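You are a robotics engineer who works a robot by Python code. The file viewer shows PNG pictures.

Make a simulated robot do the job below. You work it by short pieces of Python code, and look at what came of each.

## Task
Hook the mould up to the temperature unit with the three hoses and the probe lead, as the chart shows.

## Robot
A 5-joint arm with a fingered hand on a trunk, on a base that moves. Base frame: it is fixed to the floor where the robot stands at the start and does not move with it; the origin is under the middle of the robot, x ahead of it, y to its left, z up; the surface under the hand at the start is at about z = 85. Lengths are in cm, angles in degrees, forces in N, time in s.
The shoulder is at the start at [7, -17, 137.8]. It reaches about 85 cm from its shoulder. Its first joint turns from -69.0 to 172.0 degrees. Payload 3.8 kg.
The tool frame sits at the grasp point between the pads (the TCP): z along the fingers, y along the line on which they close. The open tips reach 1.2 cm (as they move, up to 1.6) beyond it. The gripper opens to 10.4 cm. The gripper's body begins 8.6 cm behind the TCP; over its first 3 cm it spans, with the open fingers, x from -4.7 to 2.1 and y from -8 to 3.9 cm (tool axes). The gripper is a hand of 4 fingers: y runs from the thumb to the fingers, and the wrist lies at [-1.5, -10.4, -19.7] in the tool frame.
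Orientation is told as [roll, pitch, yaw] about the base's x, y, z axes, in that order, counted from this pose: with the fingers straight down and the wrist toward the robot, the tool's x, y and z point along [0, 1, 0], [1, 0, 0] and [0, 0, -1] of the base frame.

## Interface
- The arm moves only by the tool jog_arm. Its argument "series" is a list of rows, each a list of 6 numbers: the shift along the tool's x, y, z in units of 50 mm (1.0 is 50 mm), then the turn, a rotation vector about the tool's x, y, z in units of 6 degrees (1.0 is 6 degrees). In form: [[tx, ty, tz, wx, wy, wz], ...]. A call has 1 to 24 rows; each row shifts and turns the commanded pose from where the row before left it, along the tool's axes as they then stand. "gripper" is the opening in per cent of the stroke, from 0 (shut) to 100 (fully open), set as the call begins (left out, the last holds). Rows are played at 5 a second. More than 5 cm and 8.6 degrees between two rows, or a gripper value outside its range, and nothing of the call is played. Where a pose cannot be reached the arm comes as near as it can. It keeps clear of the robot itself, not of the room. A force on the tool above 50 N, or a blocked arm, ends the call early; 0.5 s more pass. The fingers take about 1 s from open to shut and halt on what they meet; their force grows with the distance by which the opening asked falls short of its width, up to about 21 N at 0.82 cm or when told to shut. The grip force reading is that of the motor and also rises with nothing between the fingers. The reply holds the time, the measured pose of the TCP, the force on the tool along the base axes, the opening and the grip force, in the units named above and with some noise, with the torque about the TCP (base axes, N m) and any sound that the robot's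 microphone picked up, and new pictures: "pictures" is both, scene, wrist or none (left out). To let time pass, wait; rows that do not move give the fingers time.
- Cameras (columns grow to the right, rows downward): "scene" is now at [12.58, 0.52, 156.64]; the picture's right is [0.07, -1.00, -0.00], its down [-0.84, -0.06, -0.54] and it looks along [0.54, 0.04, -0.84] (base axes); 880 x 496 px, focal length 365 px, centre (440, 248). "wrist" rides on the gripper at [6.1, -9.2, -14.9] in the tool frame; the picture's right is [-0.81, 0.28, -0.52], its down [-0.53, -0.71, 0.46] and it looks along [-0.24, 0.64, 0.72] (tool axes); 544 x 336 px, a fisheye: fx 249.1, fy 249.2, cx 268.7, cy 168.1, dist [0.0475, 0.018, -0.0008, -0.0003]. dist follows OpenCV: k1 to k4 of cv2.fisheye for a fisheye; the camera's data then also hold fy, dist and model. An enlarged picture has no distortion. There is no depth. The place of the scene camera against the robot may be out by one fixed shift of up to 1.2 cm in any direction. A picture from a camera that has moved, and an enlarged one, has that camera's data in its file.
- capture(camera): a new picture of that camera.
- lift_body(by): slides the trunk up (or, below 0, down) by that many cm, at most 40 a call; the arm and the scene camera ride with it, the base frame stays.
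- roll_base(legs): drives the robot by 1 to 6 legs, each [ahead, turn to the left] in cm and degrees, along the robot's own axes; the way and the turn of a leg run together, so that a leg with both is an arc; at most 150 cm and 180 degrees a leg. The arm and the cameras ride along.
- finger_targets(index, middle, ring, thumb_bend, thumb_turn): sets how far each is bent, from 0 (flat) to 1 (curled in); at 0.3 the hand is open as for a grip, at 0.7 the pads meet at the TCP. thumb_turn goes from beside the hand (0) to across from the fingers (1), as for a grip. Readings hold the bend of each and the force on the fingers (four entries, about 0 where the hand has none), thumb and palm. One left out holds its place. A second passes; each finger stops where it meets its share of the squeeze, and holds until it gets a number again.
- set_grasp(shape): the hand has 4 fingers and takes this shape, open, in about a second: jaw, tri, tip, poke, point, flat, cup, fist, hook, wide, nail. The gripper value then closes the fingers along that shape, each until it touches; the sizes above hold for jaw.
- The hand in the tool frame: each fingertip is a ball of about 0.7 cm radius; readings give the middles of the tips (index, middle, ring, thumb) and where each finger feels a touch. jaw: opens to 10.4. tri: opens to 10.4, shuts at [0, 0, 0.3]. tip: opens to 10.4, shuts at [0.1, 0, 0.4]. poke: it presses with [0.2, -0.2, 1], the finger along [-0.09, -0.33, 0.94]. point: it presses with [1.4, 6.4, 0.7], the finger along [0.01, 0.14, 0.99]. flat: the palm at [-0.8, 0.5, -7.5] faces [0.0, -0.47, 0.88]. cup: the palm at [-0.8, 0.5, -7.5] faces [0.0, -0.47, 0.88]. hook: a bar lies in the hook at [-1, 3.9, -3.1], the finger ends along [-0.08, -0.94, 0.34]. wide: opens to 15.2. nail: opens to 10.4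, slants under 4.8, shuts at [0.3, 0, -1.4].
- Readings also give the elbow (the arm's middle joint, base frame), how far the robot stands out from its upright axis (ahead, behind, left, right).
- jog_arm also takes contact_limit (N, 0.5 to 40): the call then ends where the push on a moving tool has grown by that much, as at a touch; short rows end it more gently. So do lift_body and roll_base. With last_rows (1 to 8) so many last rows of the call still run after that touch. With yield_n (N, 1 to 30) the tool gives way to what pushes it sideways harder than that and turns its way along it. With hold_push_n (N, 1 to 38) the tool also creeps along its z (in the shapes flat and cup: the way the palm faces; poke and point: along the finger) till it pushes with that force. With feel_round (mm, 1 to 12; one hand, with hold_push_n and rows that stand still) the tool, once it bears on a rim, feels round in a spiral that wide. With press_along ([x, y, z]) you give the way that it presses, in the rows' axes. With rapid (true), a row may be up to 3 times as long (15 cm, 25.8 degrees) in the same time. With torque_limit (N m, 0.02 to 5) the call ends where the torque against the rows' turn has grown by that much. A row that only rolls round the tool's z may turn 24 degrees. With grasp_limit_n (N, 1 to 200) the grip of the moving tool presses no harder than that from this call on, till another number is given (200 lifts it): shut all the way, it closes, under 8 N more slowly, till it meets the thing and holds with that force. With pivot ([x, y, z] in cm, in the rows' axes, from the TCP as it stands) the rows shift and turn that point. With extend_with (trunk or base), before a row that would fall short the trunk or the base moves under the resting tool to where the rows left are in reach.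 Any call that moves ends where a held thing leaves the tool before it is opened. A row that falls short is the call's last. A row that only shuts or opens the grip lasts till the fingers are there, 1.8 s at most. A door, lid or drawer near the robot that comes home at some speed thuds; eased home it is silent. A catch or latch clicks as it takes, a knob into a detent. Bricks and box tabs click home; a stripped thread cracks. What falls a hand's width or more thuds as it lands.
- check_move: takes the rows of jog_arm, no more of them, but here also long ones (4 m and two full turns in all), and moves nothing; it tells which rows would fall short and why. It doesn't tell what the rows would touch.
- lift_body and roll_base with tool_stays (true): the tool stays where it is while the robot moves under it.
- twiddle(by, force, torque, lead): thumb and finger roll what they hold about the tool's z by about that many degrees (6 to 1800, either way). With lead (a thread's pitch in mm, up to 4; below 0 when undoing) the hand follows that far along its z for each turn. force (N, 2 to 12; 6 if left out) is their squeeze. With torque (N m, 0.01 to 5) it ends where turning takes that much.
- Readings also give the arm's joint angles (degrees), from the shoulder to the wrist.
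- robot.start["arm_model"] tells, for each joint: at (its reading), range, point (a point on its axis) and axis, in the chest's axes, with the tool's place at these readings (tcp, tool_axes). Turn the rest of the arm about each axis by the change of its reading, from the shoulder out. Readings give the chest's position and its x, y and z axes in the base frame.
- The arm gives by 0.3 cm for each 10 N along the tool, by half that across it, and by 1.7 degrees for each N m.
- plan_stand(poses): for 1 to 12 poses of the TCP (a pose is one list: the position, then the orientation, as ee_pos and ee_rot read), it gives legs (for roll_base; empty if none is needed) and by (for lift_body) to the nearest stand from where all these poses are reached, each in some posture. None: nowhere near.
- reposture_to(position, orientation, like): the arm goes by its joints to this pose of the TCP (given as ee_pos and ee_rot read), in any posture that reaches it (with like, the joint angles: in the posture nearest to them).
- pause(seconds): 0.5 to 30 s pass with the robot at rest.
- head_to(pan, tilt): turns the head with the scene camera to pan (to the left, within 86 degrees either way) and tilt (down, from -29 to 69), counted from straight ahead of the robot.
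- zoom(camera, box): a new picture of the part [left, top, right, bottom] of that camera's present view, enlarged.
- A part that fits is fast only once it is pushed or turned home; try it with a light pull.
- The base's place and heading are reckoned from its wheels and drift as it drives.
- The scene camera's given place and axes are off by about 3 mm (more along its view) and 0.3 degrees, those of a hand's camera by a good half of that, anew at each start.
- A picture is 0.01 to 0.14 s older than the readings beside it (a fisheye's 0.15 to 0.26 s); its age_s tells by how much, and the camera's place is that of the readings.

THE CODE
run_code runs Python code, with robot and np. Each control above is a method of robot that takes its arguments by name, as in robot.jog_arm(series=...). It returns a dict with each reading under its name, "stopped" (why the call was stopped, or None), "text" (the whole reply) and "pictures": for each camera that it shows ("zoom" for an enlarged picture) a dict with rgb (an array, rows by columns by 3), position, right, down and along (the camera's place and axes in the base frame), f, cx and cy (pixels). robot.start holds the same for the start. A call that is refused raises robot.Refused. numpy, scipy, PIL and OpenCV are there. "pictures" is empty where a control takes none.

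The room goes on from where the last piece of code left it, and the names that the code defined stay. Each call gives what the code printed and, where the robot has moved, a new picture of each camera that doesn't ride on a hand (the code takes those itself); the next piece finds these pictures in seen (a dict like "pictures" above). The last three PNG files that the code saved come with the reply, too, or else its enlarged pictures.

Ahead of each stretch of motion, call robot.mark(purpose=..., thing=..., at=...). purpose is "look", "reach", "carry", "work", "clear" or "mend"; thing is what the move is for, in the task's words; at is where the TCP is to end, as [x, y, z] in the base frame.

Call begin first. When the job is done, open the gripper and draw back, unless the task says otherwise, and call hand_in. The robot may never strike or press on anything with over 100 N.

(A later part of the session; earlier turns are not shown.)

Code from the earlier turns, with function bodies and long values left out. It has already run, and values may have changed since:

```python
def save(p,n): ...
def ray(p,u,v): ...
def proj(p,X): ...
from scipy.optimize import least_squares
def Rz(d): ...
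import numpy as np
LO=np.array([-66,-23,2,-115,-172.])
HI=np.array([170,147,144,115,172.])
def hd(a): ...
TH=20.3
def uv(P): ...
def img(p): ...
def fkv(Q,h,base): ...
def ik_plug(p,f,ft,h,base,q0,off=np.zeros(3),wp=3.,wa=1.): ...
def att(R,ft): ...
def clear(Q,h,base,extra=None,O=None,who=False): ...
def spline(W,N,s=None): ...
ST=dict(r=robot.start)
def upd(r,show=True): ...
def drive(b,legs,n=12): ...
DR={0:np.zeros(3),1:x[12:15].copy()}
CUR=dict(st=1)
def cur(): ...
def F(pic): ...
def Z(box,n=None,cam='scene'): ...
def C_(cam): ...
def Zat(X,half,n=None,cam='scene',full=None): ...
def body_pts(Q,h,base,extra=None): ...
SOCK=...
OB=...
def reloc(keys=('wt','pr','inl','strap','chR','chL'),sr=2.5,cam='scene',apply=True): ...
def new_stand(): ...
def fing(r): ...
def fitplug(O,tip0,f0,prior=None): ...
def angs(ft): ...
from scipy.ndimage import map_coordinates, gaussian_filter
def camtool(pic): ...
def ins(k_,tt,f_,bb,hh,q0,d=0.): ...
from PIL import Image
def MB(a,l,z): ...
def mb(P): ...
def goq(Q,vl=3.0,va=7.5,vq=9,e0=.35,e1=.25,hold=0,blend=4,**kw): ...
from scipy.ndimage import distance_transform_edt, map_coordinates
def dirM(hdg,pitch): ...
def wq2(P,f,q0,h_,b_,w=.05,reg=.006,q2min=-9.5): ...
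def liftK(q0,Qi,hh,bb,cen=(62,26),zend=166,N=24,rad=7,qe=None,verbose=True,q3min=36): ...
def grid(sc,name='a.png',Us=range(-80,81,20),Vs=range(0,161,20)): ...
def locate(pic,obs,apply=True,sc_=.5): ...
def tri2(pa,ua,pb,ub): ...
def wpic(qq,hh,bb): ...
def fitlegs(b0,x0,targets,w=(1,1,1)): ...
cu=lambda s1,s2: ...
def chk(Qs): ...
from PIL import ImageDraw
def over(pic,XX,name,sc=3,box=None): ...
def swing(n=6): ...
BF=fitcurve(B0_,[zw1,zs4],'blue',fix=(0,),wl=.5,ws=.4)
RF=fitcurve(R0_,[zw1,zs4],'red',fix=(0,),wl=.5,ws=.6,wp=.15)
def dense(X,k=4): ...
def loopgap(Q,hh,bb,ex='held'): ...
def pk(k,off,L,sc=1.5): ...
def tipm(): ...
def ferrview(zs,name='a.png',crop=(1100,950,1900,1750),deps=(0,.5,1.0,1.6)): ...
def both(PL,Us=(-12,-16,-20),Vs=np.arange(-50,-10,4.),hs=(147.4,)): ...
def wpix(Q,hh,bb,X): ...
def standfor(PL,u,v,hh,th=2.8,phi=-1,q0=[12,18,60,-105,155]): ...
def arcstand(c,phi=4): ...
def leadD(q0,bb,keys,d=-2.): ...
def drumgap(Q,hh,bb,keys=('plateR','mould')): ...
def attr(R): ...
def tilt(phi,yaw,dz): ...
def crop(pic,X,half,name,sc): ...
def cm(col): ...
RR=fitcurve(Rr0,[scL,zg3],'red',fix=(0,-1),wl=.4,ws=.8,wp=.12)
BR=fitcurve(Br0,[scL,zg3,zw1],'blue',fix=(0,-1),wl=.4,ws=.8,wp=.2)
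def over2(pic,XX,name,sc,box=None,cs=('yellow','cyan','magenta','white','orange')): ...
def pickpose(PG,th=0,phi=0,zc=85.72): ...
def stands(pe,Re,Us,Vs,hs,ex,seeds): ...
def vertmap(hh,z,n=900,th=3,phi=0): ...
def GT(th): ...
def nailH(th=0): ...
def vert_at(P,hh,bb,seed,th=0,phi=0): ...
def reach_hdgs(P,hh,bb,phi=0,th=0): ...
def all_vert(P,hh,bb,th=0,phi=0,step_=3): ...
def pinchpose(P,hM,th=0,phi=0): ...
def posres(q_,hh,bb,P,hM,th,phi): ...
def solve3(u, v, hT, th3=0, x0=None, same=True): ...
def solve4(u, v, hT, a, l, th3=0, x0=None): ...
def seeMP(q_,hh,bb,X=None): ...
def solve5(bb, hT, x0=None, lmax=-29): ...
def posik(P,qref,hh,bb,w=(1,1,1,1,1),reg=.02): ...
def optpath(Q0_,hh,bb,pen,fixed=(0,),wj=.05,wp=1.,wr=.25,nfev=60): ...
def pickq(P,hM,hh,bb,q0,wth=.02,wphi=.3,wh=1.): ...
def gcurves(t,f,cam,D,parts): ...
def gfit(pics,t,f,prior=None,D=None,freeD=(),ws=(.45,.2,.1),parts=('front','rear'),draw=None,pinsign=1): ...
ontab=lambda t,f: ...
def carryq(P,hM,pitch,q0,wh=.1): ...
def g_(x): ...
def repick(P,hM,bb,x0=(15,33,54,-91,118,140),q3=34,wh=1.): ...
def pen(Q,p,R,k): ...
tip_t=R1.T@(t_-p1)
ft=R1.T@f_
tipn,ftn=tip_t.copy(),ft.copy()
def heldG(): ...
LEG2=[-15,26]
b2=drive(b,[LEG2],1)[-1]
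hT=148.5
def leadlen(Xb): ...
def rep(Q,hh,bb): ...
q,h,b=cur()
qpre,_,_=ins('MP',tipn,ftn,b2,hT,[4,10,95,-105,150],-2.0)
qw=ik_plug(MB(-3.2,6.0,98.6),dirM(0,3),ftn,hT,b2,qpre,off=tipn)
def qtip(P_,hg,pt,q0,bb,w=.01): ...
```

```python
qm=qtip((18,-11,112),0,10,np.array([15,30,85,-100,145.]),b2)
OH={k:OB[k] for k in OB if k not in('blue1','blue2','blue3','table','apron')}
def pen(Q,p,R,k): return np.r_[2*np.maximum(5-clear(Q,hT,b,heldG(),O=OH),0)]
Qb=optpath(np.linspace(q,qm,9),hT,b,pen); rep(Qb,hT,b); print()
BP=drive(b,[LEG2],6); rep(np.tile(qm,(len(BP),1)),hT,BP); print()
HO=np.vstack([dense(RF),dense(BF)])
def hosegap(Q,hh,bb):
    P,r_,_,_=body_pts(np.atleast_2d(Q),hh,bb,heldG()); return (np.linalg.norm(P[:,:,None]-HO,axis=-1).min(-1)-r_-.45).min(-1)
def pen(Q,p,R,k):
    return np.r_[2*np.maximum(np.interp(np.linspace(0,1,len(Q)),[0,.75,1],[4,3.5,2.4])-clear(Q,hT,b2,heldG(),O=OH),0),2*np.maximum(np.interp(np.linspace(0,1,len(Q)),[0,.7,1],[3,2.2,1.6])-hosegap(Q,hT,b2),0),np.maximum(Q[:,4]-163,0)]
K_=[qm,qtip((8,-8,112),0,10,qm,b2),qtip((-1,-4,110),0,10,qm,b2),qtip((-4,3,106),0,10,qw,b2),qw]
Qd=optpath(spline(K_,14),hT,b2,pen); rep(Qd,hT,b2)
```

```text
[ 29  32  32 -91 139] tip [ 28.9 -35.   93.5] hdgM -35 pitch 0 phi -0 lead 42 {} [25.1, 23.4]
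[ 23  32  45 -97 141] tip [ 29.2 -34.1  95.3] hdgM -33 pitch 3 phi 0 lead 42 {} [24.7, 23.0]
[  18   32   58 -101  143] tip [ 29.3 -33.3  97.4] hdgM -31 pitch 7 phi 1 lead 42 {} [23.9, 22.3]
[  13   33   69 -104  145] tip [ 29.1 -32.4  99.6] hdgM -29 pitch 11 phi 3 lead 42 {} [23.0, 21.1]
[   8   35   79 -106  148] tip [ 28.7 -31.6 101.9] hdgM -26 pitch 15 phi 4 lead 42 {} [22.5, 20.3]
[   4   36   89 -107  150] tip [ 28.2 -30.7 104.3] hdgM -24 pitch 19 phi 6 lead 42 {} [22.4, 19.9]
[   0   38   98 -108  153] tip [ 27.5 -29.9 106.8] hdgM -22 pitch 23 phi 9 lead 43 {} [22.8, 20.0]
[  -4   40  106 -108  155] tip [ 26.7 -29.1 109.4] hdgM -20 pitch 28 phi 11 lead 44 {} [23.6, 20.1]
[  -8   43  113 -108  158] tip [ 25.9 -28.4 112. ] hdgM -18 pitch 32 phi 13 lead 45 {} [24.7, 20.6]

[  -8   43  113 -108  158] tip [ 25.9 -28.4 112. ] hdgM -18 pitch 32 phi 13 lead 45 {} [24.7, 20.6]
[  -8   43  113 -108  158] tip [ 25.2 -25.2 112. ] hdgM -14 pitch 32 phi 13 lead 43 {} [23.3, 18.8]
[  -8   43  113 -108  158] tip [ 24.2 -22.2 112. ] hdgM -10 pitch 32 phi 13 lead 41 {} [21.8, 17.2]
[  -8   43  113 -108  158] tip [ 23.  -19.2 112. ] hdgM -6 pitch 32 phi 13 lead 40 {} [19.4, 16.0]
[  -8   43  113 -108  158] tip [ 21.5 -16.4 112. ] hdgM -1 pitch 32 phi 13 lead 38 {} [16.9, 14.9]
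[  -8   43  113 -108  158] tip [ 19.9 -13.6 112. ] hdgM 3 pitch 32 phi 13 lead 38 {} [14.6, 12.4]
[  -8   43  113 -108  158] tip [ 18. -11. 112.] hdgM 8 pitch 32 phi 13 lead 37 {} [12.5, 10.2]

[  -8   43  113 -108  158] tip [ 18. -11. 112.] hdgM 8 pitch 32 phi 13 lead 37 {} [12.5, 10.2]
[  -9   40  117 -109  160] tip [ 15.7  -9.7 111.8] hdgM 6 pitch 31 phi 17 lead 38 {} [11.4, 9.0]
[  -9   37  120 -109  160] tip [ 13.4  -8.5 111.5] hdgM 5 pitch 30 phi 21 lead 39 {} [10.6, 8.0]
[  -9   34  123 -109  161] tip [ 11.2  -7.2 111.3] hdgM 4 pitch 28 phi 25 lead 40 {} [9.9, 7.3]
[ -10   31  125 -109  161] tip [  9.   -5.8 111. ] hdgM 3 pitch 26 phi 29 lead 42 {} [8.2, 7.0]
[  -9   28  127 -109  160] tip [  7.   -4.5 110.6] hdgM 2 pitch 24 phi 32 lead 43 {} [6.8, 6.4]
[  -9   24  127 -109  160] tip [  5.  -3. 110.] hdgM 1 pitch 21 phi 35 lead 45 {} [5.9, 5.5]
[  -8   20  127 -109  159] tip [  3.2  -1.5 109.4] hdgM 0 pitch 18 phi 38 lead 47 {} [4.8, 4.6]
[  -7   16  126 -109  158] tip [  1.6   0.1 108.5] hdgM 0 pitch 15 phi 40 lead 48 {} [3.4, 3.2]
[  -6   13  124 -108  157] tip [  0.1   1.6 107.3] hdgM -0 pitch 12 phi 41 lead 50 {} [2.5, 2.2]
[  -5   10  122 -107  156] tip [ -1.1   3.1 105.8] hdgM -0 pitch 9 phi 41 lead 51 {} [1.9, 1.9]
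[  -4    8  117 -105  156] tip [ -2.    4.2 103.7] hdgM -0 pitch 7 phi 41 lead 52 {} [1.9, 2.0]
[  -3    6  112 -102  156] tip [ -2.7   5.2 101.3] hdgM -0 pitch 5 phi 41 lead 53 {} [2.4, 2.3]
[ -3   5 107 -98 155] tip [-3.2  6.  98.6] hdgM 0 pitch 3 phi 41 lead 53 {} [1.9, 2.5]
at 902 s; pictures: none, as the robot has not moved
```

```python
robot.mark(purpose='carry',thing='probe lead plug',at=list(fkv(qpre,hT,b2)[0]))
r=upd(robot.lift_body(by=float(hT-cur()[1])))
r=goq(Qb,vl=3,va=7,grasp_limit_n=10); fing(r)
save(C_('wrist'),'w0.png')
if not r['stopped'] and r['finger_gap']>.3:
    r=upd(robot.roll_base(legs=[LEG2])); new_stand(); reloc(sr=4)
q,h,b=cur(); print(uv(b),b[2]-TH); rep(q,h,b); save(C_('wrist'),'w.png')
```

```text
t 903.0 stop None pos [65.96, -21.73, 91.86] rot [5.1, -0.1, -95.7] F [0.0, 0.1, -0.2] gap 0.81 gf 4.9 q [ 28.6  31.6  32.3 -91.4 139.1] base [  1.03 -31.09  64.72] h 148.54
    ['touch: [[0.46, 0.55, -1.3], -, -, [0.36, -0.75, -1.22]]']
t 906.7 stop None pos [61.43, -17.58, 109.27] rot [37.6, 11.3, -72.2] F [0.4, -0.4, -0.5] gap 0.68 gf 10.0 q [  -8.1   42.7  113.5 -108.   158.6] base [  1.02 -31.09  64.72] h 148.54
    ['touch: [[0.27, 0.49, -1.32], -, -, [0.17, -0.74, -1.46]]', "joints allow a turn about the tool's z of: [0.0, 0.0]"]
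   tips [[0.39, 0.9, -1.44], [-0.95, -0.28, -5.89], [-2.47, -0.43, -6.45], [0.18, -1.32, -1.52]] ff [8.9, 0.1, 0.1, 0.0, 8.7, 0.0] bend [0.75, 1.0, 1.0, 0.5, 1.0]
t 908.8 stop None pos [45.77, -6.72, 109.33] rot [37.6, 11.2, -45.6] F [0.0, -1.6, -0.3] gap 0.68 gf 9.9 q [  -8.1   42.8  113.5 -108.   158.6] base [ -2.15 -45.71  91.4 ] h 148.49
    ['touch: [[0.31, 0.54, -1.26], -, -, [0.11, -0.79, -1.37]]']
   wt 0.9 -1.04 0.4;   pr 0.94 -1.04 0.48;   inl 0.57 -4.0 0.36;   strap 0.57 -0.64 0.16;   chR 0.97 -0.88 0.28;   chL 0.96 -1.12 0.56;
 drift [-1.44 -0.81 -6.96] res 0.05 4
[-19.51 -42.39] 64.14336397521838
[  -8   43  114 -108  159] tip [ 17.9 -11.2 112.1] hdgM 8 pitch 32 phi 13 lead 38 {} [12.7, 10.4]
at 911 s; pictures: scene, w0.png, w.png
```

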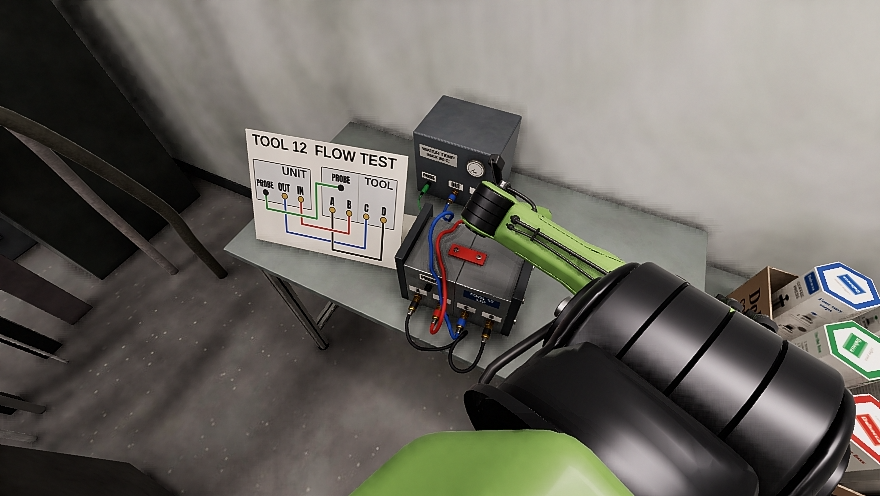

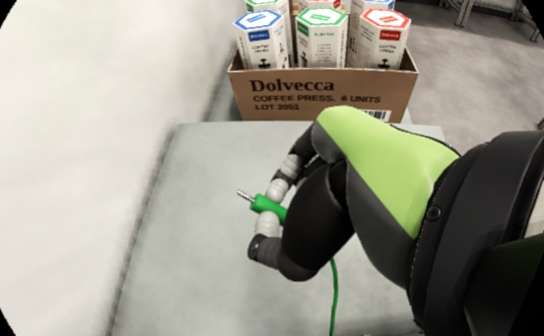

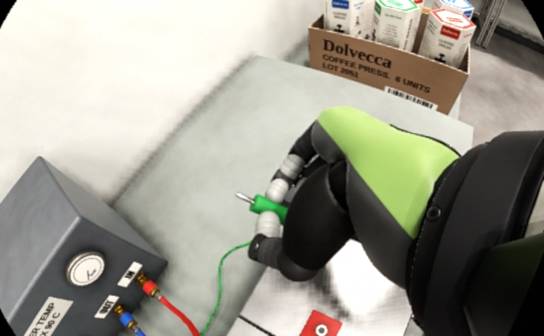

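```python
def inhand(zw,t0=None,f0=None,draw=None,wz=.08,parts=('front',),extra=()):
    """plug pose in the tool frame; its depth is held to the line between the fingertips"""
    p1,R1=camtool(zw); T=np.array(ST['r']['fingertips']); mid=(T[0]+T[3])/2
    def prior(t,f):
        c=R1.T@(t-p1); ff=R1.T@f; s=(c-mid)@ff; d=c-s*ff-mid; return [(d[1]-.03)/wz,(d[2]-.05)/(2*wz),ff[1]/.05]
    t,f,_=gfit(list(extra)+[zw],p1+R1@(tip_t if t0 is None else t0),R1@(ft if f0 is None else f0),prior,parts=parts,draw=draw)
    tt,ff=R1.T@(t-p1),R1.T@f; print('  tip in tool',tt,'angles',angs(ff),'fingertip middle',mid); return tt,ff
q,h,b=cur(); p,R,_=fkv(q,h,b); zw=Zat(p+R@(tip_t-1.5*ft),45,None,'wrist'); tt,ff=inhand(zw,draw='g.png')
Z([120,160,330,336],'w.png','wrist'); Zat(MB(14,-8,103),70,'s.png');
```

```text
code588:4: RuntimeWarning: invalid value encountered in sqrt
  def silp(s,r_,sg): return t-s*f+r_*(sg*n*np.sqrt(1-(r_/Dd)**2)+m*r_/Dd)
numpy/_core/fromnumeric.py:3860: RuntimeWarning: Mean of empty slice.
  return _methods._mean(a, axis=axis, dtype=dtype,
numpy/_core/_methods.py:144: RuntimeWarning: invalid value encountered in scalar divide
  ret = ret.dtype.type(ret / rcount)
  green edges {'body': 0, 'front': 0, 'rear': 0, 'pin': 0, 'tip': 0} med nan {}
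  tip in tool [  5.64  -0.18 -13.63] angles [-66.7  -0. ] fingertip middle [ 0.29 -0.21 -1.48]
at 911 s; pictures: g.png, w.png, s.png
```

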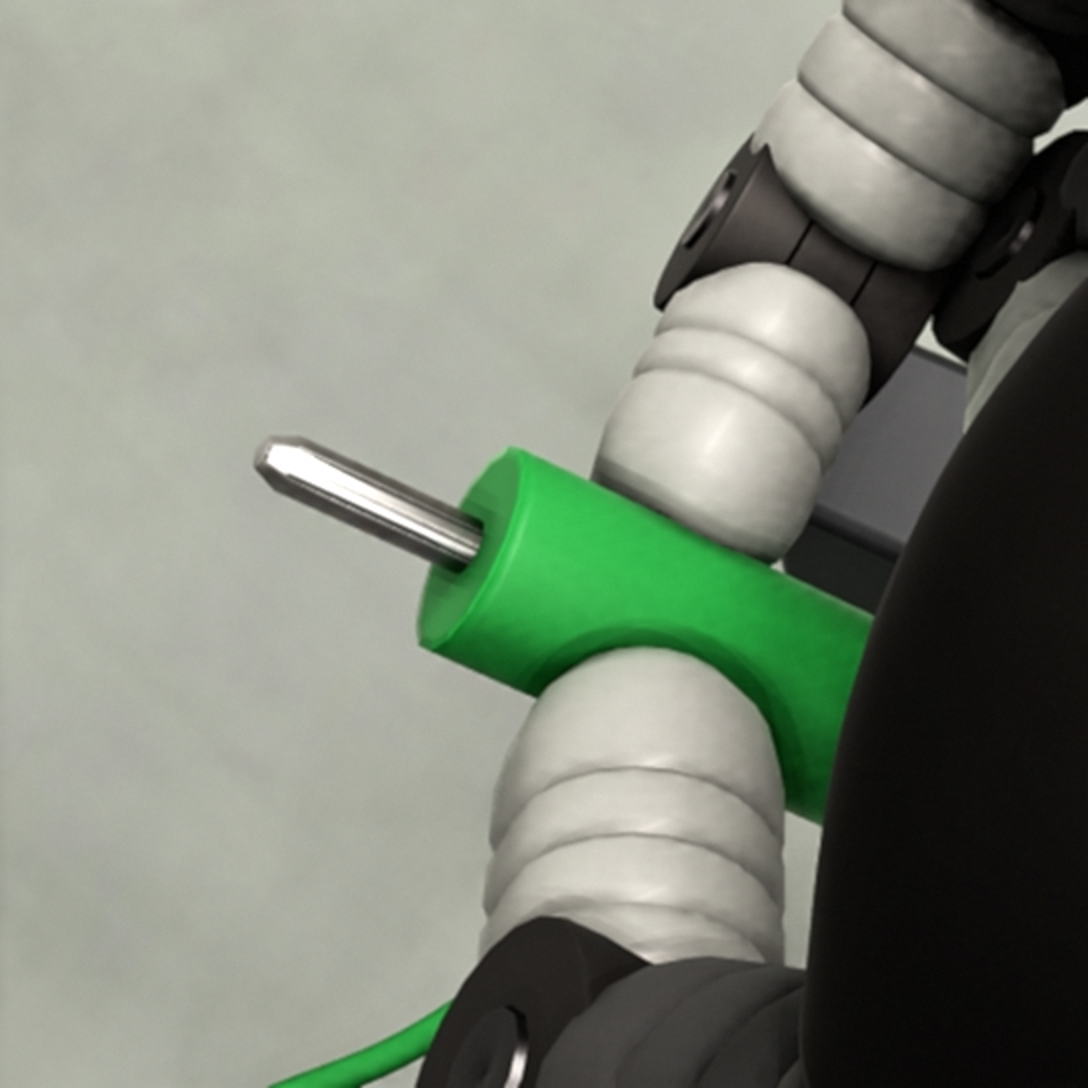

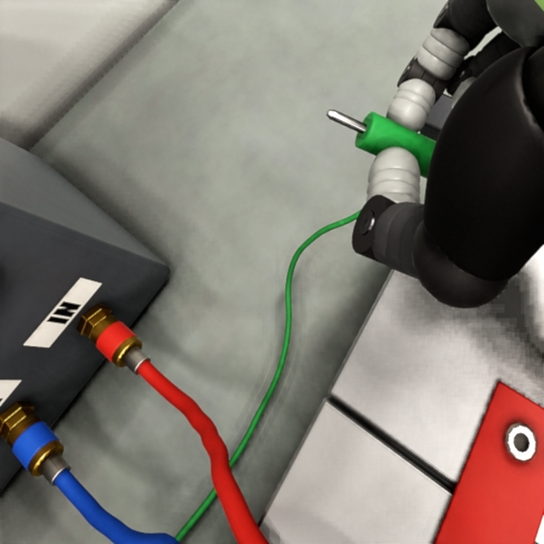

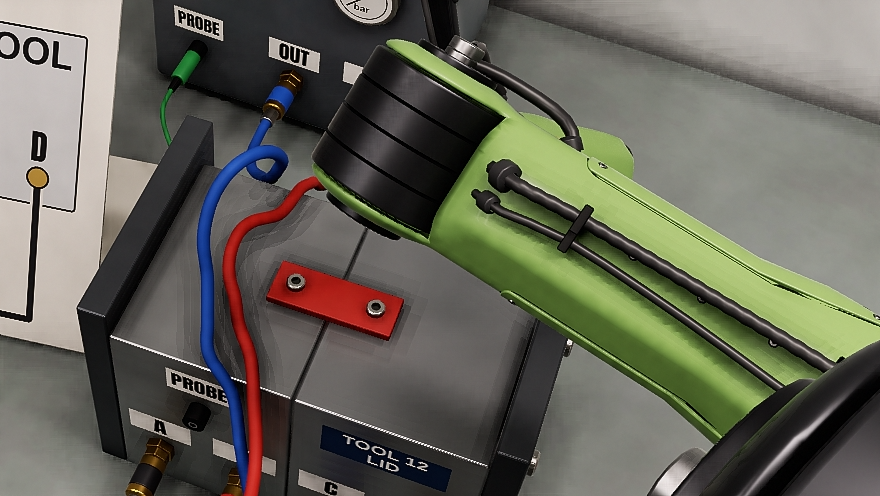

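```python
def gmodel(t,f,cam,D):
    v=t-2*f-cam; n=np.cross(f,v); n/=np.linalg.norm(n); m=np.cross(n,f); m*=-np.sign(m@v); Dd=max(np.linalg.norm(np.cross(v,f)),2.); out=[]
    def silp(s,r_,sg): return t-s*f+r_*(sg*n*np.sqrt(1-(r_/Dd)**2)+m*r_/Dd)
    for sg in (1,-1):
        for s in np.linspace(D['s1']+.12,D['s2']-.3,26): out.append((silp(s,D['rb'],sg),sg*n,'body'))
        for s in np.linspace(.3,1.05,8): out.append((silp(s,D['rp'],sg),sg*n,'pin'))
    c=t-D['s1']*f
    for a in np.radians(np.r_[np.linspace(-70,-25,7),np.linspace(25,70,7)]): out.append((c+D['rf']*(-np.cos(a)*m+np.sin(a)*n),f,'far'))
    for a in np.radians(np.linspace(-60,60,14)): out.append((c-D['dn']*f+D['rn']*(np.cos(a)*m+np.sin(a)*n),f,'near'))
    for a in (-.04,0,.04): out.append((t+a*n-D['rt']*m,f,'tip'))
    return out
G2=dict(rb=.645,s1=1.38,s2=4.35,rp=.17,rf=.61,rn=.625,dn=.015,rt=.07)
def gdraw(pic,t,f,name,D=None,E=(),extra=()):
    im=img(pic); sc=1088/im.size[0] if im.size[0]<800 else 1.5; im=im.resize((int(im.size[0]*sc),int(im.size[1]*sc)),Image.BICUBIC); d=ImageDraw.Draw(im); P=F(pic)
    for X,_,_ in gmodel(t,f,P['position'],D or G2): u,v=proj(P,X)[0]*sc; d.ellipse([u-1.5,v-1.5,u+1.5,v+1.5],fill='cyan')
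    for e in E: u,v=e*sc; d.ellipse([u-1,v-1,u+1,v+1],fill='red')
    for X in extra: d.line([tuple(x) for x in proj(P,X)*sc],fill='yellow')
    im.save(name)
p1,R1=camtool(zw); gdraw(zw,p1+R1@tip_t,R1@ft,'g.png'); print(ST['r']['fingertips'])
```

```text
[[0.39, 0.9, -1.44], [-0.95, -0.28, -5.89], [-2.47, -0.43, -6.45], [0.18, -1.32, -1.52]]
at 911 s; pictures: g.png
```

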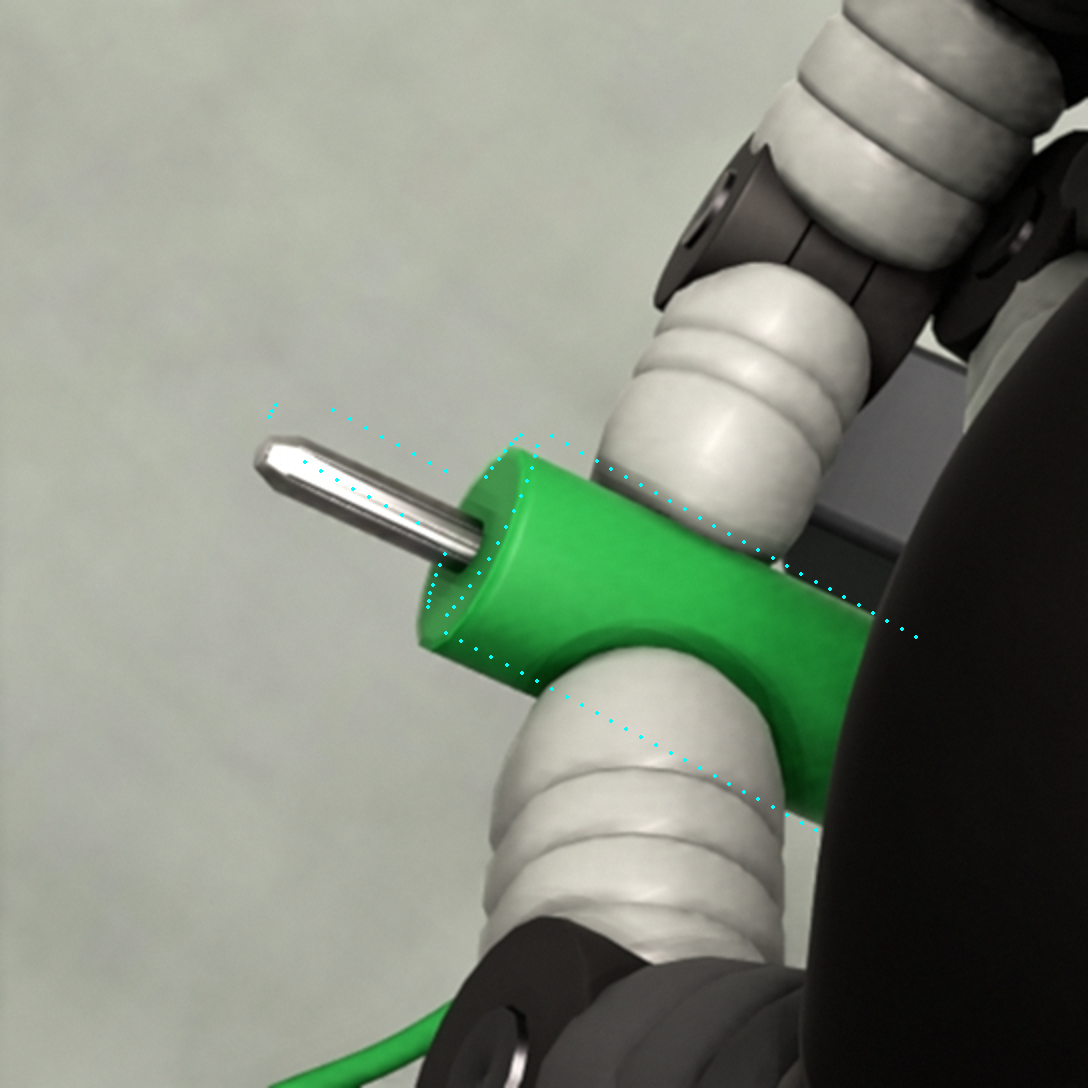

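```python
def gfit2(pic,t,f,prior,D=None,freeD=(),ws=(.25,.12,.07,.05),kinds=('body','far','near','pin','tip'),draw=None,quiet=False):
    D=dict(D or G2); P=F(pic); I=gaussian_filter(np.asarray(pic['rgb']).astype(float),(.7,.7,0))
    for w in ws:
        E=[]; a=np.linspace(-w,w,81)
        for i,(X,nn,kind) in enumerate(gmodel(t,f,P['position'],D)):
            if kind not in kinds or (kind in('pin','tip','near') and w>.1): continue
            px=proj(P,X+a[:,None]*nn)
            if px.min()<1 or px[:,0].max()>I.shape[1]-2 or px[:,1].max()>I.shape[0]-2: continue
            pr=np.stack([map_coordinates(I[...,c],[px[:,1]-.5,px[:,0]-.5],order=1) for c in range(3)],1); gr=(pr[:,1]-pr[:,0])/(pr.sum(1)+20)
            if kind in('pin','tip'):
                g=np.abs(np.gradient(pr.mean(1),a)); g[np.abs(a)>.035]=0
                if g.max()<250: continue
            elif kind=='near':
                if gr.min()<.12: continue
                g=-np.gradient(pr[:,1],a)
                if g.max()<150: continue
            else:
                if gr[:8].mean()<.15 or gr[-6:].mean()>.08: continue
                g=np.abs(np.gradient(pr[:,0],a))+np.abs(np.gradient(pr[:,1]-pr[:,0],a)) if w<.1 else -np.gradient(gr,a)
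            k=g.argmax()
            if k<3 or k>77: continue
            wt=np.where(np.abs(a-a[k])<.03,np.maximum(g-.5*g[k],0),0); E.append((i,proj(P,X+(a*wt).sum()/wt.sum()*nn)[0],kind))
        e1=np.cross(f,[.1,.2,1]); e1/=np.linalg.norm(e1); e2=np.cross(f,e1); U_=np.array([e[1] for e in E]); fD=freeD if w<.1 else ()
        def un(x):
            ff=f+x[3]*e1+x[4]*e2; DD=dict(D); DD.update({n_:D[n_]+x[5+i] for i,n_ in enumerate(fD)}); return t+x[:3],ff/np.linalg.norm(ff),DD
        def res(x):
            tt,ff,DD=un(x); C=gmodel(tt,ff,P['position'],DD); X=np.array([C[e[0]][0] for e in E]); N=np.array([C[e[0]][1] for e in E]); a_=proj(P,X); d=proj(P,X+.05*N)-a_; d/=np.linalg.norm(d,axis=1)[:,None]
            r=((U_-a_)*d).sum(1)*np.linalg.norm(tt-P['position'])/P['f']/(.008 if w<.1 else .03)
            return np.r_[np.sign(r)*np.sqrt(np.log1p(r**2)),prior(tt,ff),x[:3]/.5,x[3:5]/.1,x[5:]/.03]
        s=least_squares(res,np.zeros(5+len(fD))+1e-4); t,f,D=un(s.x)
    if not quiet: print('  green edges',{k_:sum(e[2]==k_ for e in E) for k_ in kinds},'med %.4f'%(np.median(np.abs(s.fun[:len(E)]))*.008),{k_:round(float(D[k_]),3) for k_ in freeD})
    if draw: gdraw(pic,t,f,draw,D,[e[1] for e in E])
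    return t,f,D
def inhand(zw,draw=None,wz=.04,freeD=(),mid=None,**kw):
    """plug pose in the tool frame; its depth is held to the line between the fingertips"""
    p1,R1=camtool(zw); T=np.array(ST['r']['fingertips']); mid=(T[0]+T[3])/2 if mid is None else mid
    def prior(t,f):
        c=R1.T@(t-p1); ff=R1.T@f; s=(c-mid)@ff; d=c-s*ff-mid; return [d[1]/wz,(d[2]-.06)/(2*wz)]
    t,f,D=gfit2(zw,p1+R1@tip_t,R1@ft,prior,draw=draw,freeD=freeD,**kw)
    tt,ff=R1.T@(t-p1),R1.T@f; print('  tip in tool',tt,'angles',angs(ff),'at pinch',tt-((tt-mid)@ff)*ff,'fingertip middle',mid); return tt,ff,D
tt,ff,D_=inhand(zw,draw='g.png',freeD=('rb','rp','rf','rn','rt'))
tt2,ff2,_=inhand(zw,wz=.4)
```

```text
green edges {'body': 34, 'far': 14, 'near': 13, 'pin': 16, 'tip': 3} med 0.0014 {'rb': 0.634, 'rp': 0.169, 'rf': 0.616, 'rn': 0.616, 'rt': 0.039}
  tip in tool [ 2.97 -0.42 -1.18] angles [ 4.4 -4.8] at pinch [ 0.28 -0.2  -1.38] fingertip middle [ 0.29 -0.21 -1.48]
  green edges {'body': 32, 'far': 14, 'near': 13, 'pin': 16, 'tip': 3} med 0.0022 {}
  tip in tool [ 2.89 -0.27 -0.94] angles [ 4.1 -4.9] at pinch [ 0.27 -0.04 -1.12] fingertip middle [ 0.29 -0.21 -1.48]
at 911 s; pictures: g.png
```

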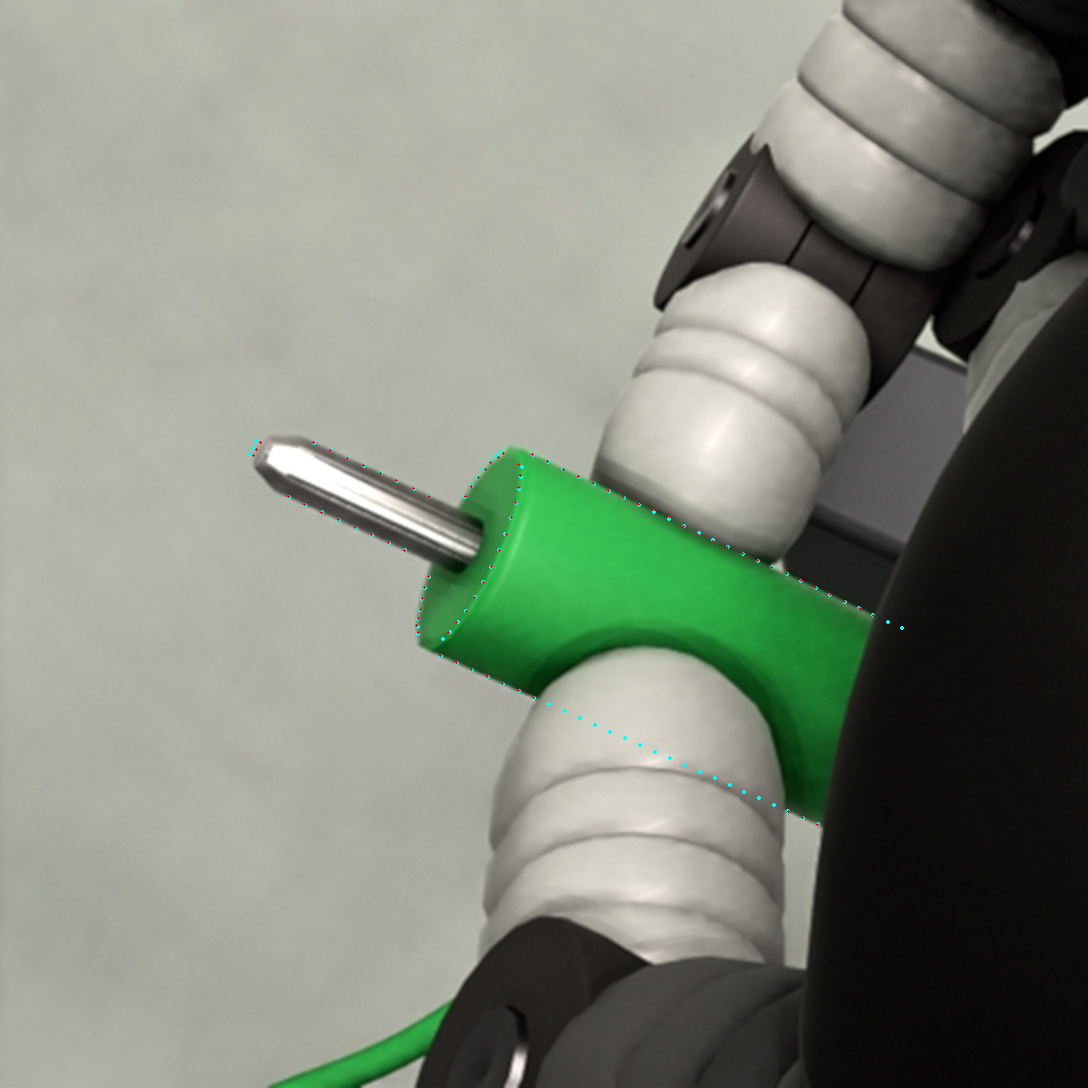

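```python
G2=D_; tip_t,ft=tt,ff; tipn,ftn=tt.copy(),ff.copy(); q,h,b=cur(); b2=b.copy(); hT=h
qpre,_,_=ins('MP',tipn,ftn,b2,hT,[4,10,95,-105,150],-2.0); qin,_,_=ins('MP',tipn,ftn,b2,hT,qpre,1.6)
qw=ik_plug(MB(-3.2,6.0,98.6),dirM(0,3),ftn,hT,b2,qpre,off=tipn); rep([qw,qpre,qin],hT,b2)
def pen(Q,p,R,k):
    return np.r_[2*np.maximum(np.interp(np.linspace(0,1,len(Q)),[0,.75,1],[4,3.5,2.4])-clear(Q,hT,b2,heldG(),O=OH),0),2*np.maximum(np.interp(np.linspace(0,1,len(Q)),[0,.7,1],[3,2.4,1.6])-hosegap(Q,hT,b2),0),np.maximum(Q[:,4]-164,0)]
Qd=optpath(Qd+np.linspace(1,0,14)[:,None]*(q-Qd[0])+np.linspace(0,1,14)[:,None]*(qw-Qd[-1]),hT,b2,pen); rep(Qd,hT,b2)
r=goq(Qd[:8],vl=2.2,va=7); fing(r)
save(C_('wrist'),'w.png'); Zat(MB(6,-2,103),70,'s.png');
```

```text
[   2    4  103 -105  158] tip [-3.2  6.  98.6] hdgM 0 pitch 3 phi 35 lead 53 {} [2.3, 3.0]
[   4    6   96 -111  157] tip [-2.1  3.  96.4] hdgM 0 pitch 0 phi 25 lead 52 {'sMP': 2.0} [-0.7, 0.5]
[  10    9   88 -113  155] tip [ 1.5  3.  96.4] hdgM 0 pitch 0 phi 20 lead 49 {'mould': -0.1, 'sMP': -0.3} [-1.1, -1.4]
[  -8   43  114 -108  159] tip [ 17.8 -10.9 112.2] hdgM 13 pitch 34 phi 14 lead 38 {} [12.7, 10.4]
[  -8   40  116 -109  159] tip [ 15.6  -9.3 111.7] hdgM 11 pitch 32 phi 18 lead 38 {} [11.2, 8.8]
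[  -8   36  119 -109  159] tip [ 13.4  -7.7 111.3] hdgM 9 pitch 31 phi 22 lead 39 {} [10.0, 7.5]
[  -8   33  121 -109  159] tip [ 11.2  -6.2 110.8] hdgM 8 pitch 30 phi 26 lead 40 {} [9.1, 6.5]
[  -7   29  123 -109  160] tip [  9.   -4.7 110.4] hdgM 6 pitch 28 phi 30 lead 41 {} [7.1, 6.1]
[  -7   26  124 -109  160] tip [  6.8  -3.3 109.9] hdgM 5 pitch 25 phi 34 lead 43 {} [5.7, 5.3]
[  -7   22  125 -109  159] tip [  4.7  -1.9 109.4] hdgM 4 pitch 23 phi 37 lead 45 {} [4.9, 4.4]
[  -6   18  125 -109  159] tip [  2.7  -0.5 108.8] hdgM 2 pitch 20 phi 39 lead 47 {} [3.8, 3.6]
[  -6   15  125 -109  159] tip [  0.9   0.8 108. ] hdgM 2 pitch 17 phi 41 lead 49 {} [2.9, 2.7]
[  -5   11  123 -109  159] tip [ -0.6   2.1 107. ] hdgM 1 pitch 14 phi 42 lead 50 {} [2.3, 2.3]
[  -3    9  120 -109  158] tip [ -1.7   3.3 105.5] hdgM 1 pitch 11 phi 41 lead 51 {} [2.0, 2.4]
[  -2    7  115 -108  158] tip [ -2.4   4.3 103.5] hdgM 0 pitch 8 phi 40 lead 52 {} [2.0, 2.4]
[   0    5  110 -107  158] tip [ -2.9   5.2 101.1] hdgM 0 pitch 5 phi 38 lead 53 {} [2.5, 2.5]
[   2    4  103 -105  158] tip [-3.2  6.  98.6] hdgM 0 pitch 3 phi 35 lead 53 {} [2.3, 3.0]
t 914.1 stop None pos [26.48, -4.78, 106.55] rot [25.8, 36.5, -48.1] F [7.3, -1.5, -1.0] gap 0.43 gf 9.9 q [  -6.6   18.4  125.5 -108.7  158.9] base [ -2.07 -45.73  91.44] h 148.3
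    ['touch: [[0.1, 2.56, -2.06], [-0.33, 1.36, -2.98], -, -]', "joints allow a turn about the tool's z of: [0.0, 0.0]", 'heard: thud']
   tips [[0.45, 0.6, -1.42], [-0.95, -0.28, -5.89], [-2.47, -0.43, -6.45], [0.31, -0.66, -1.76]] ff [8.2, 2.9, 0.0, 0.0, 0.0, 0.1] bend [0.76, 1.0, 1.0, 1.0, 1.0]
at 915 s; pictures: scene, w.png, s.png
```

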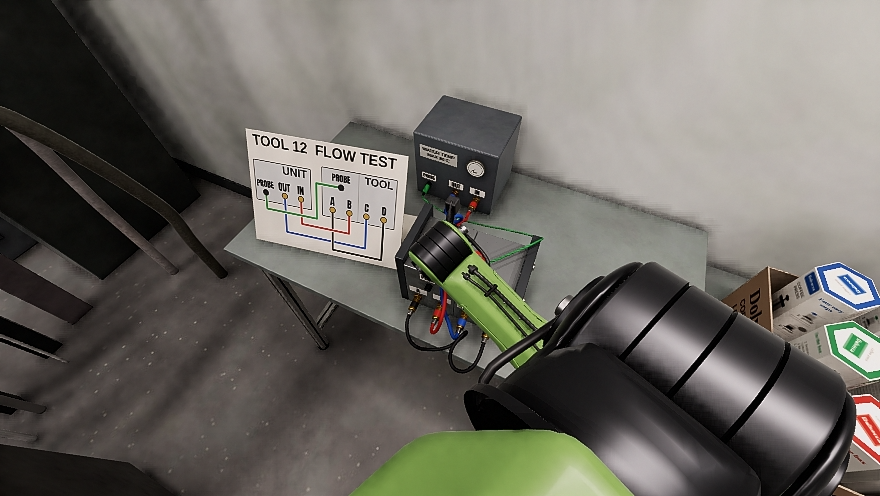

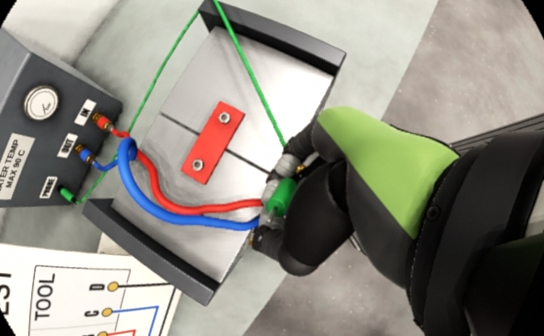

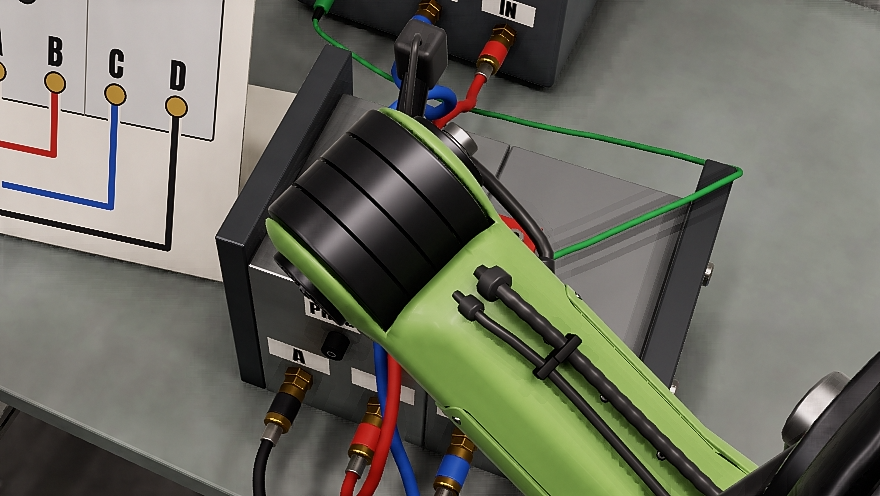

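```python
Z([210,120,350,260],'w.png','wrist'); Zat(SOCK['UP'][0]-3*hd(20),30,'u.png'); Zat(MB(18,-16,103),22,'c.png'); print(ST['r']['text'])
```

```text
time_s: 914.1
ee_pos: [26.48, -4.78, 106.55]
ee_rot: [25.8, 36.5, -48.1]
force: [7.3, -1.5, -1.0]
torque: [0.01, -0.06, 0.33]
finger_gap: 0.43
gripper_force: 9.9
shape: nail
bend: [0.76, 1.0, 1.0, 1.0, 1.0]
finger forces: [8.2, 2.9, 0.0, 0.0, 0.0, 0.1]
fingertips: [[0.45, 0.6, -1.42], [-0.95, -0.28, -5.89], [-2.47, -0.43, -6.45], [0.31, -0.66, -1.76]]
touch: [[0.1, 2.56, -2.06], [-0.33, 1.36, -2.98], -, -]
joint angles: [-6.6, 18.4, 0.0, 125.5, 0.0, -108.7, 158.9]
elbow: [25.28, -38.64, 116.23]
joints allow a turn about the tool's z of: [0.0, 0.0]
trunk travel left (down, up): [-93.7, 0.3]
robot x, y, heading: [-2.51, -45.69, 91.2]
stands out: [42.0, 27.2, 30.9, 34.1]
chest position: [-2.07, -45.73, 148.3]
chest axes: [[-0.0251, 0.9997, 0.0], [-0.9997, -0.0251, 0.0012], [0.0012, 0.0, 1.0]]
head pan, tilt: [-39.9, 54.9]
heard: thud
at 915 s; pictures: w.png, u.png, c.png
```

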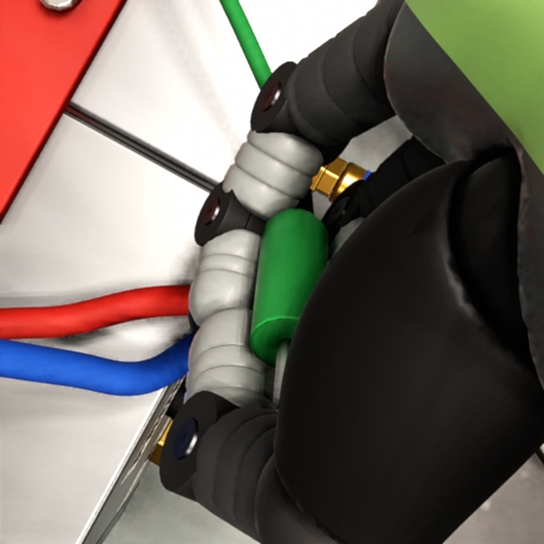

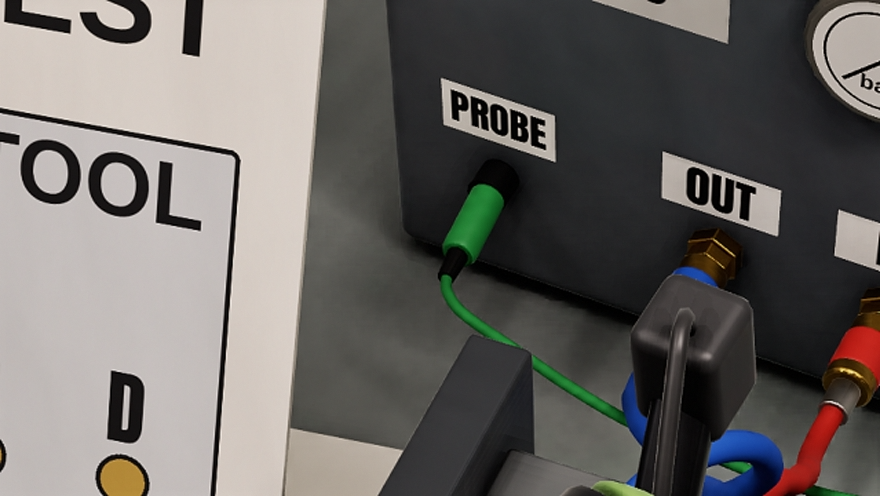

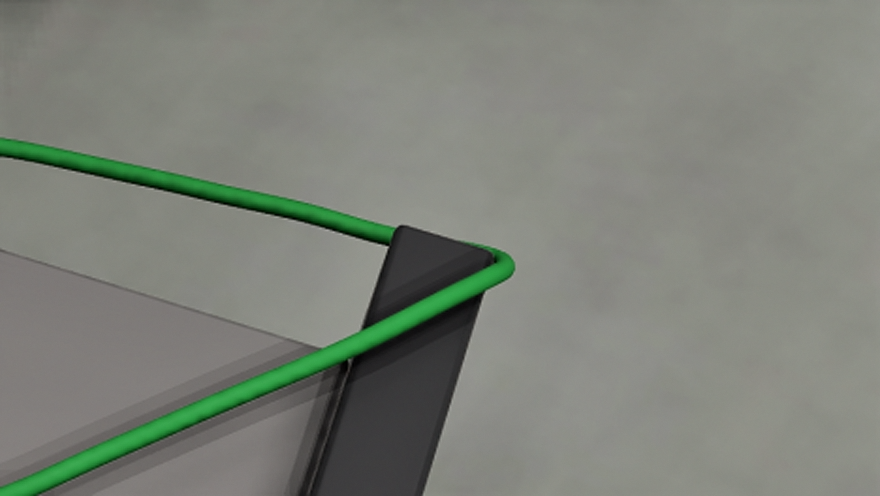

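```python
reloc(sr=2,apply=False); print(DR[CUR['st']])
q,h,b=cur(); p,R,_=fkv(q,h,b); print(mb(p),'gravity in tool',R.T@[0,0,-1],'force in tool',R.T@Rz(DR[CUR['st']][2])@np.array(ST['r']['force']),'corner in tool',R.T@(MB(18.1,-17,103.4)-p))
zw=Z([240,155,320,235],None,'wrist'); save(zw,'w0.png'); img(zw).resize((1088,1088),Image.BICUBIC).save('w.png')
Zat(MB(-3,-3,92),45,'s.png');
```

```text
wt 0.97 0.0 0.04;   pr 0.96 0.0 0.0;   inl 0.99 0.0 0.0;   strap 0.18 -1.2 -1.96;   chR 0.98 -0.04 0.0;   chL 0.98 0.08 0.0;
 drift [-1.39 -0.84 -6.92] res 0.07 5
[-1.44 -0.81 -6.96]
[  0.47  -0.01 106.41] gravity in tool [-0.35  0.59  0.72] force in tool [ 5.18  5.42 -0.55] corner in tool [16.52 18.13 -2.7 ]
at 915 s; pictures: w0.png, w.png, s.png
```

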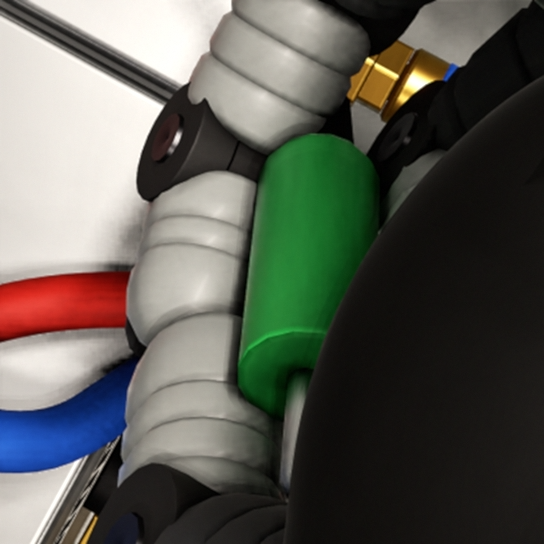

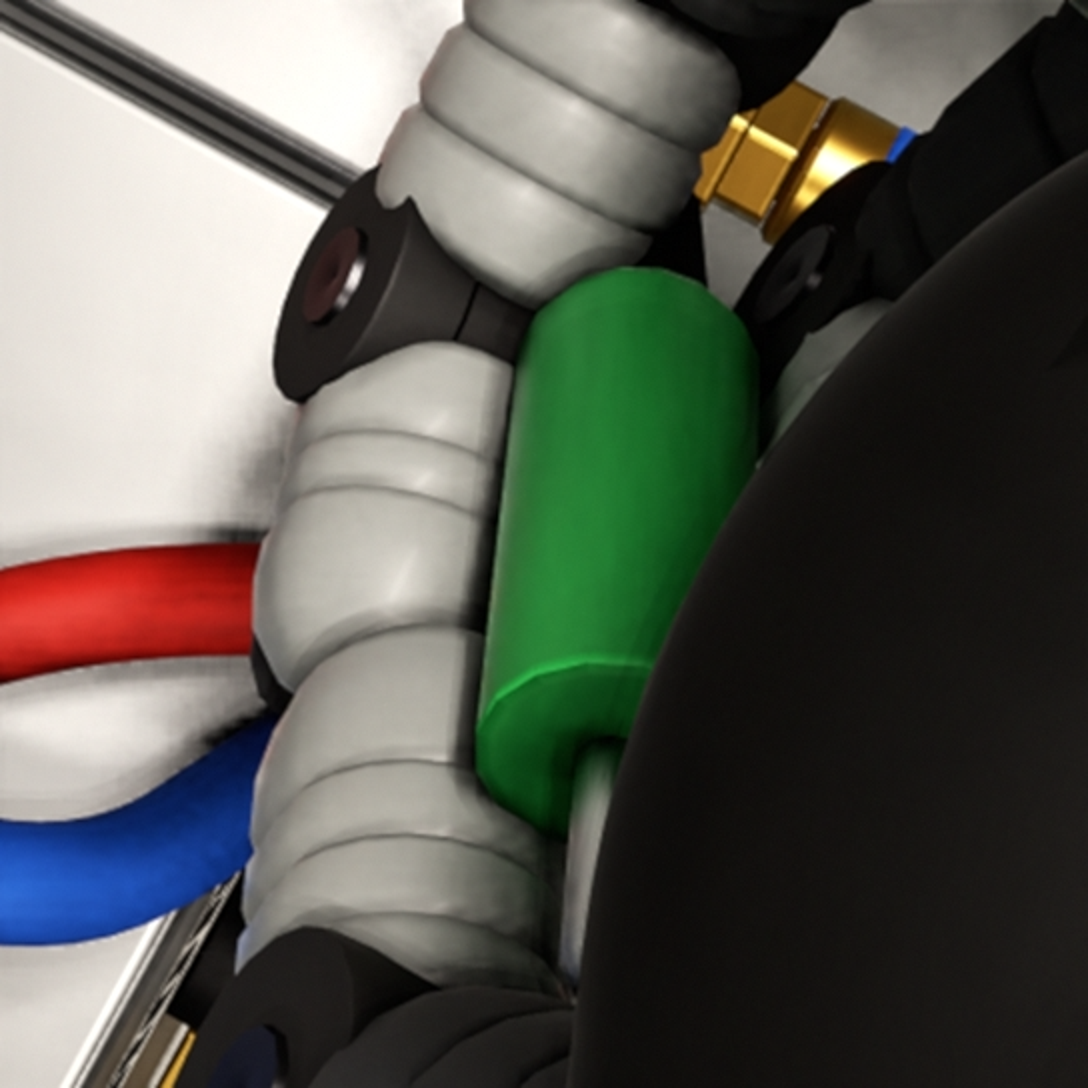

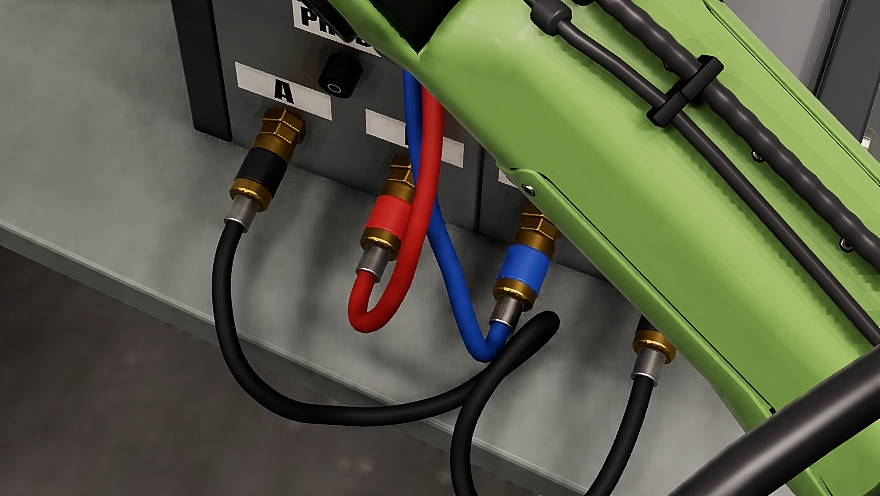

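```python
p1,R1=camtool(zw); P=F(zw)
def onray(u,v,dist): o,d=ray(P,u,v); d=d/np.linalg.norm(d); return o+d*dist
c1=onray(300,385,15.3); c2=onray(322,170,17.0); f0=(c1-c2)/np.linalg.norm(c1-c2); print(R1.T@(c1-p1),R1.T@(c2-p1),np.linalg.norm(c1-c2))
O=[(zw,1.38,.634,239,365),(zw,1.38,0,301,388),(zw,4.2,.634,259,168),(zw,4.2,.634,378,172)]
t0,f0,res=fitplug(O,c1+1.38*f0,f0); print(R1.T@(t0-p1),R1.T@f0,res.round(2))
t1,f1,_=gfit2(zw,t0,f0,lambda t,f:[],kinds=('body','near','far'),draw='g.png',ws=(.12,.07,.05))
for s in (0,1.38,2.9,4.35,5.5): print(s,R1.T@(t1-s*f1-p1),mb(t1-s*f1))
```

```text
[ 0.19 -1.16 -3.44] [ 0.44  1.5  -3.09] 2.6900922688363123
[-0.08 -2.24 -3.41] [-0.08 -0.98 -0.18] [-0.03  0.08  0.02 -0.08  0.   -0.03  0.    0.03]
  green edges {'body': 23, 'near': 5, 'far': 4} med 0.0021 {}
0 [ 0.03 -2.37 -3.69] [ -1.09  -0.1  110.8 ]
1.38 [ 0.11 -1.03 -3.38] [ -0.69  -0.97 109.8 ]
2.9 [ 0.21  0.44 -3.03] [ -0.25  -1.92 108.7 ]
4.35 [ 0.29  1.85 -2.7 ] [  0.16  -2.83 107.65]
5.5 [ 0.36  2.97 -2.44] [  0.49  -3.55 106.81]
at 915 s; pictures: g.png
```

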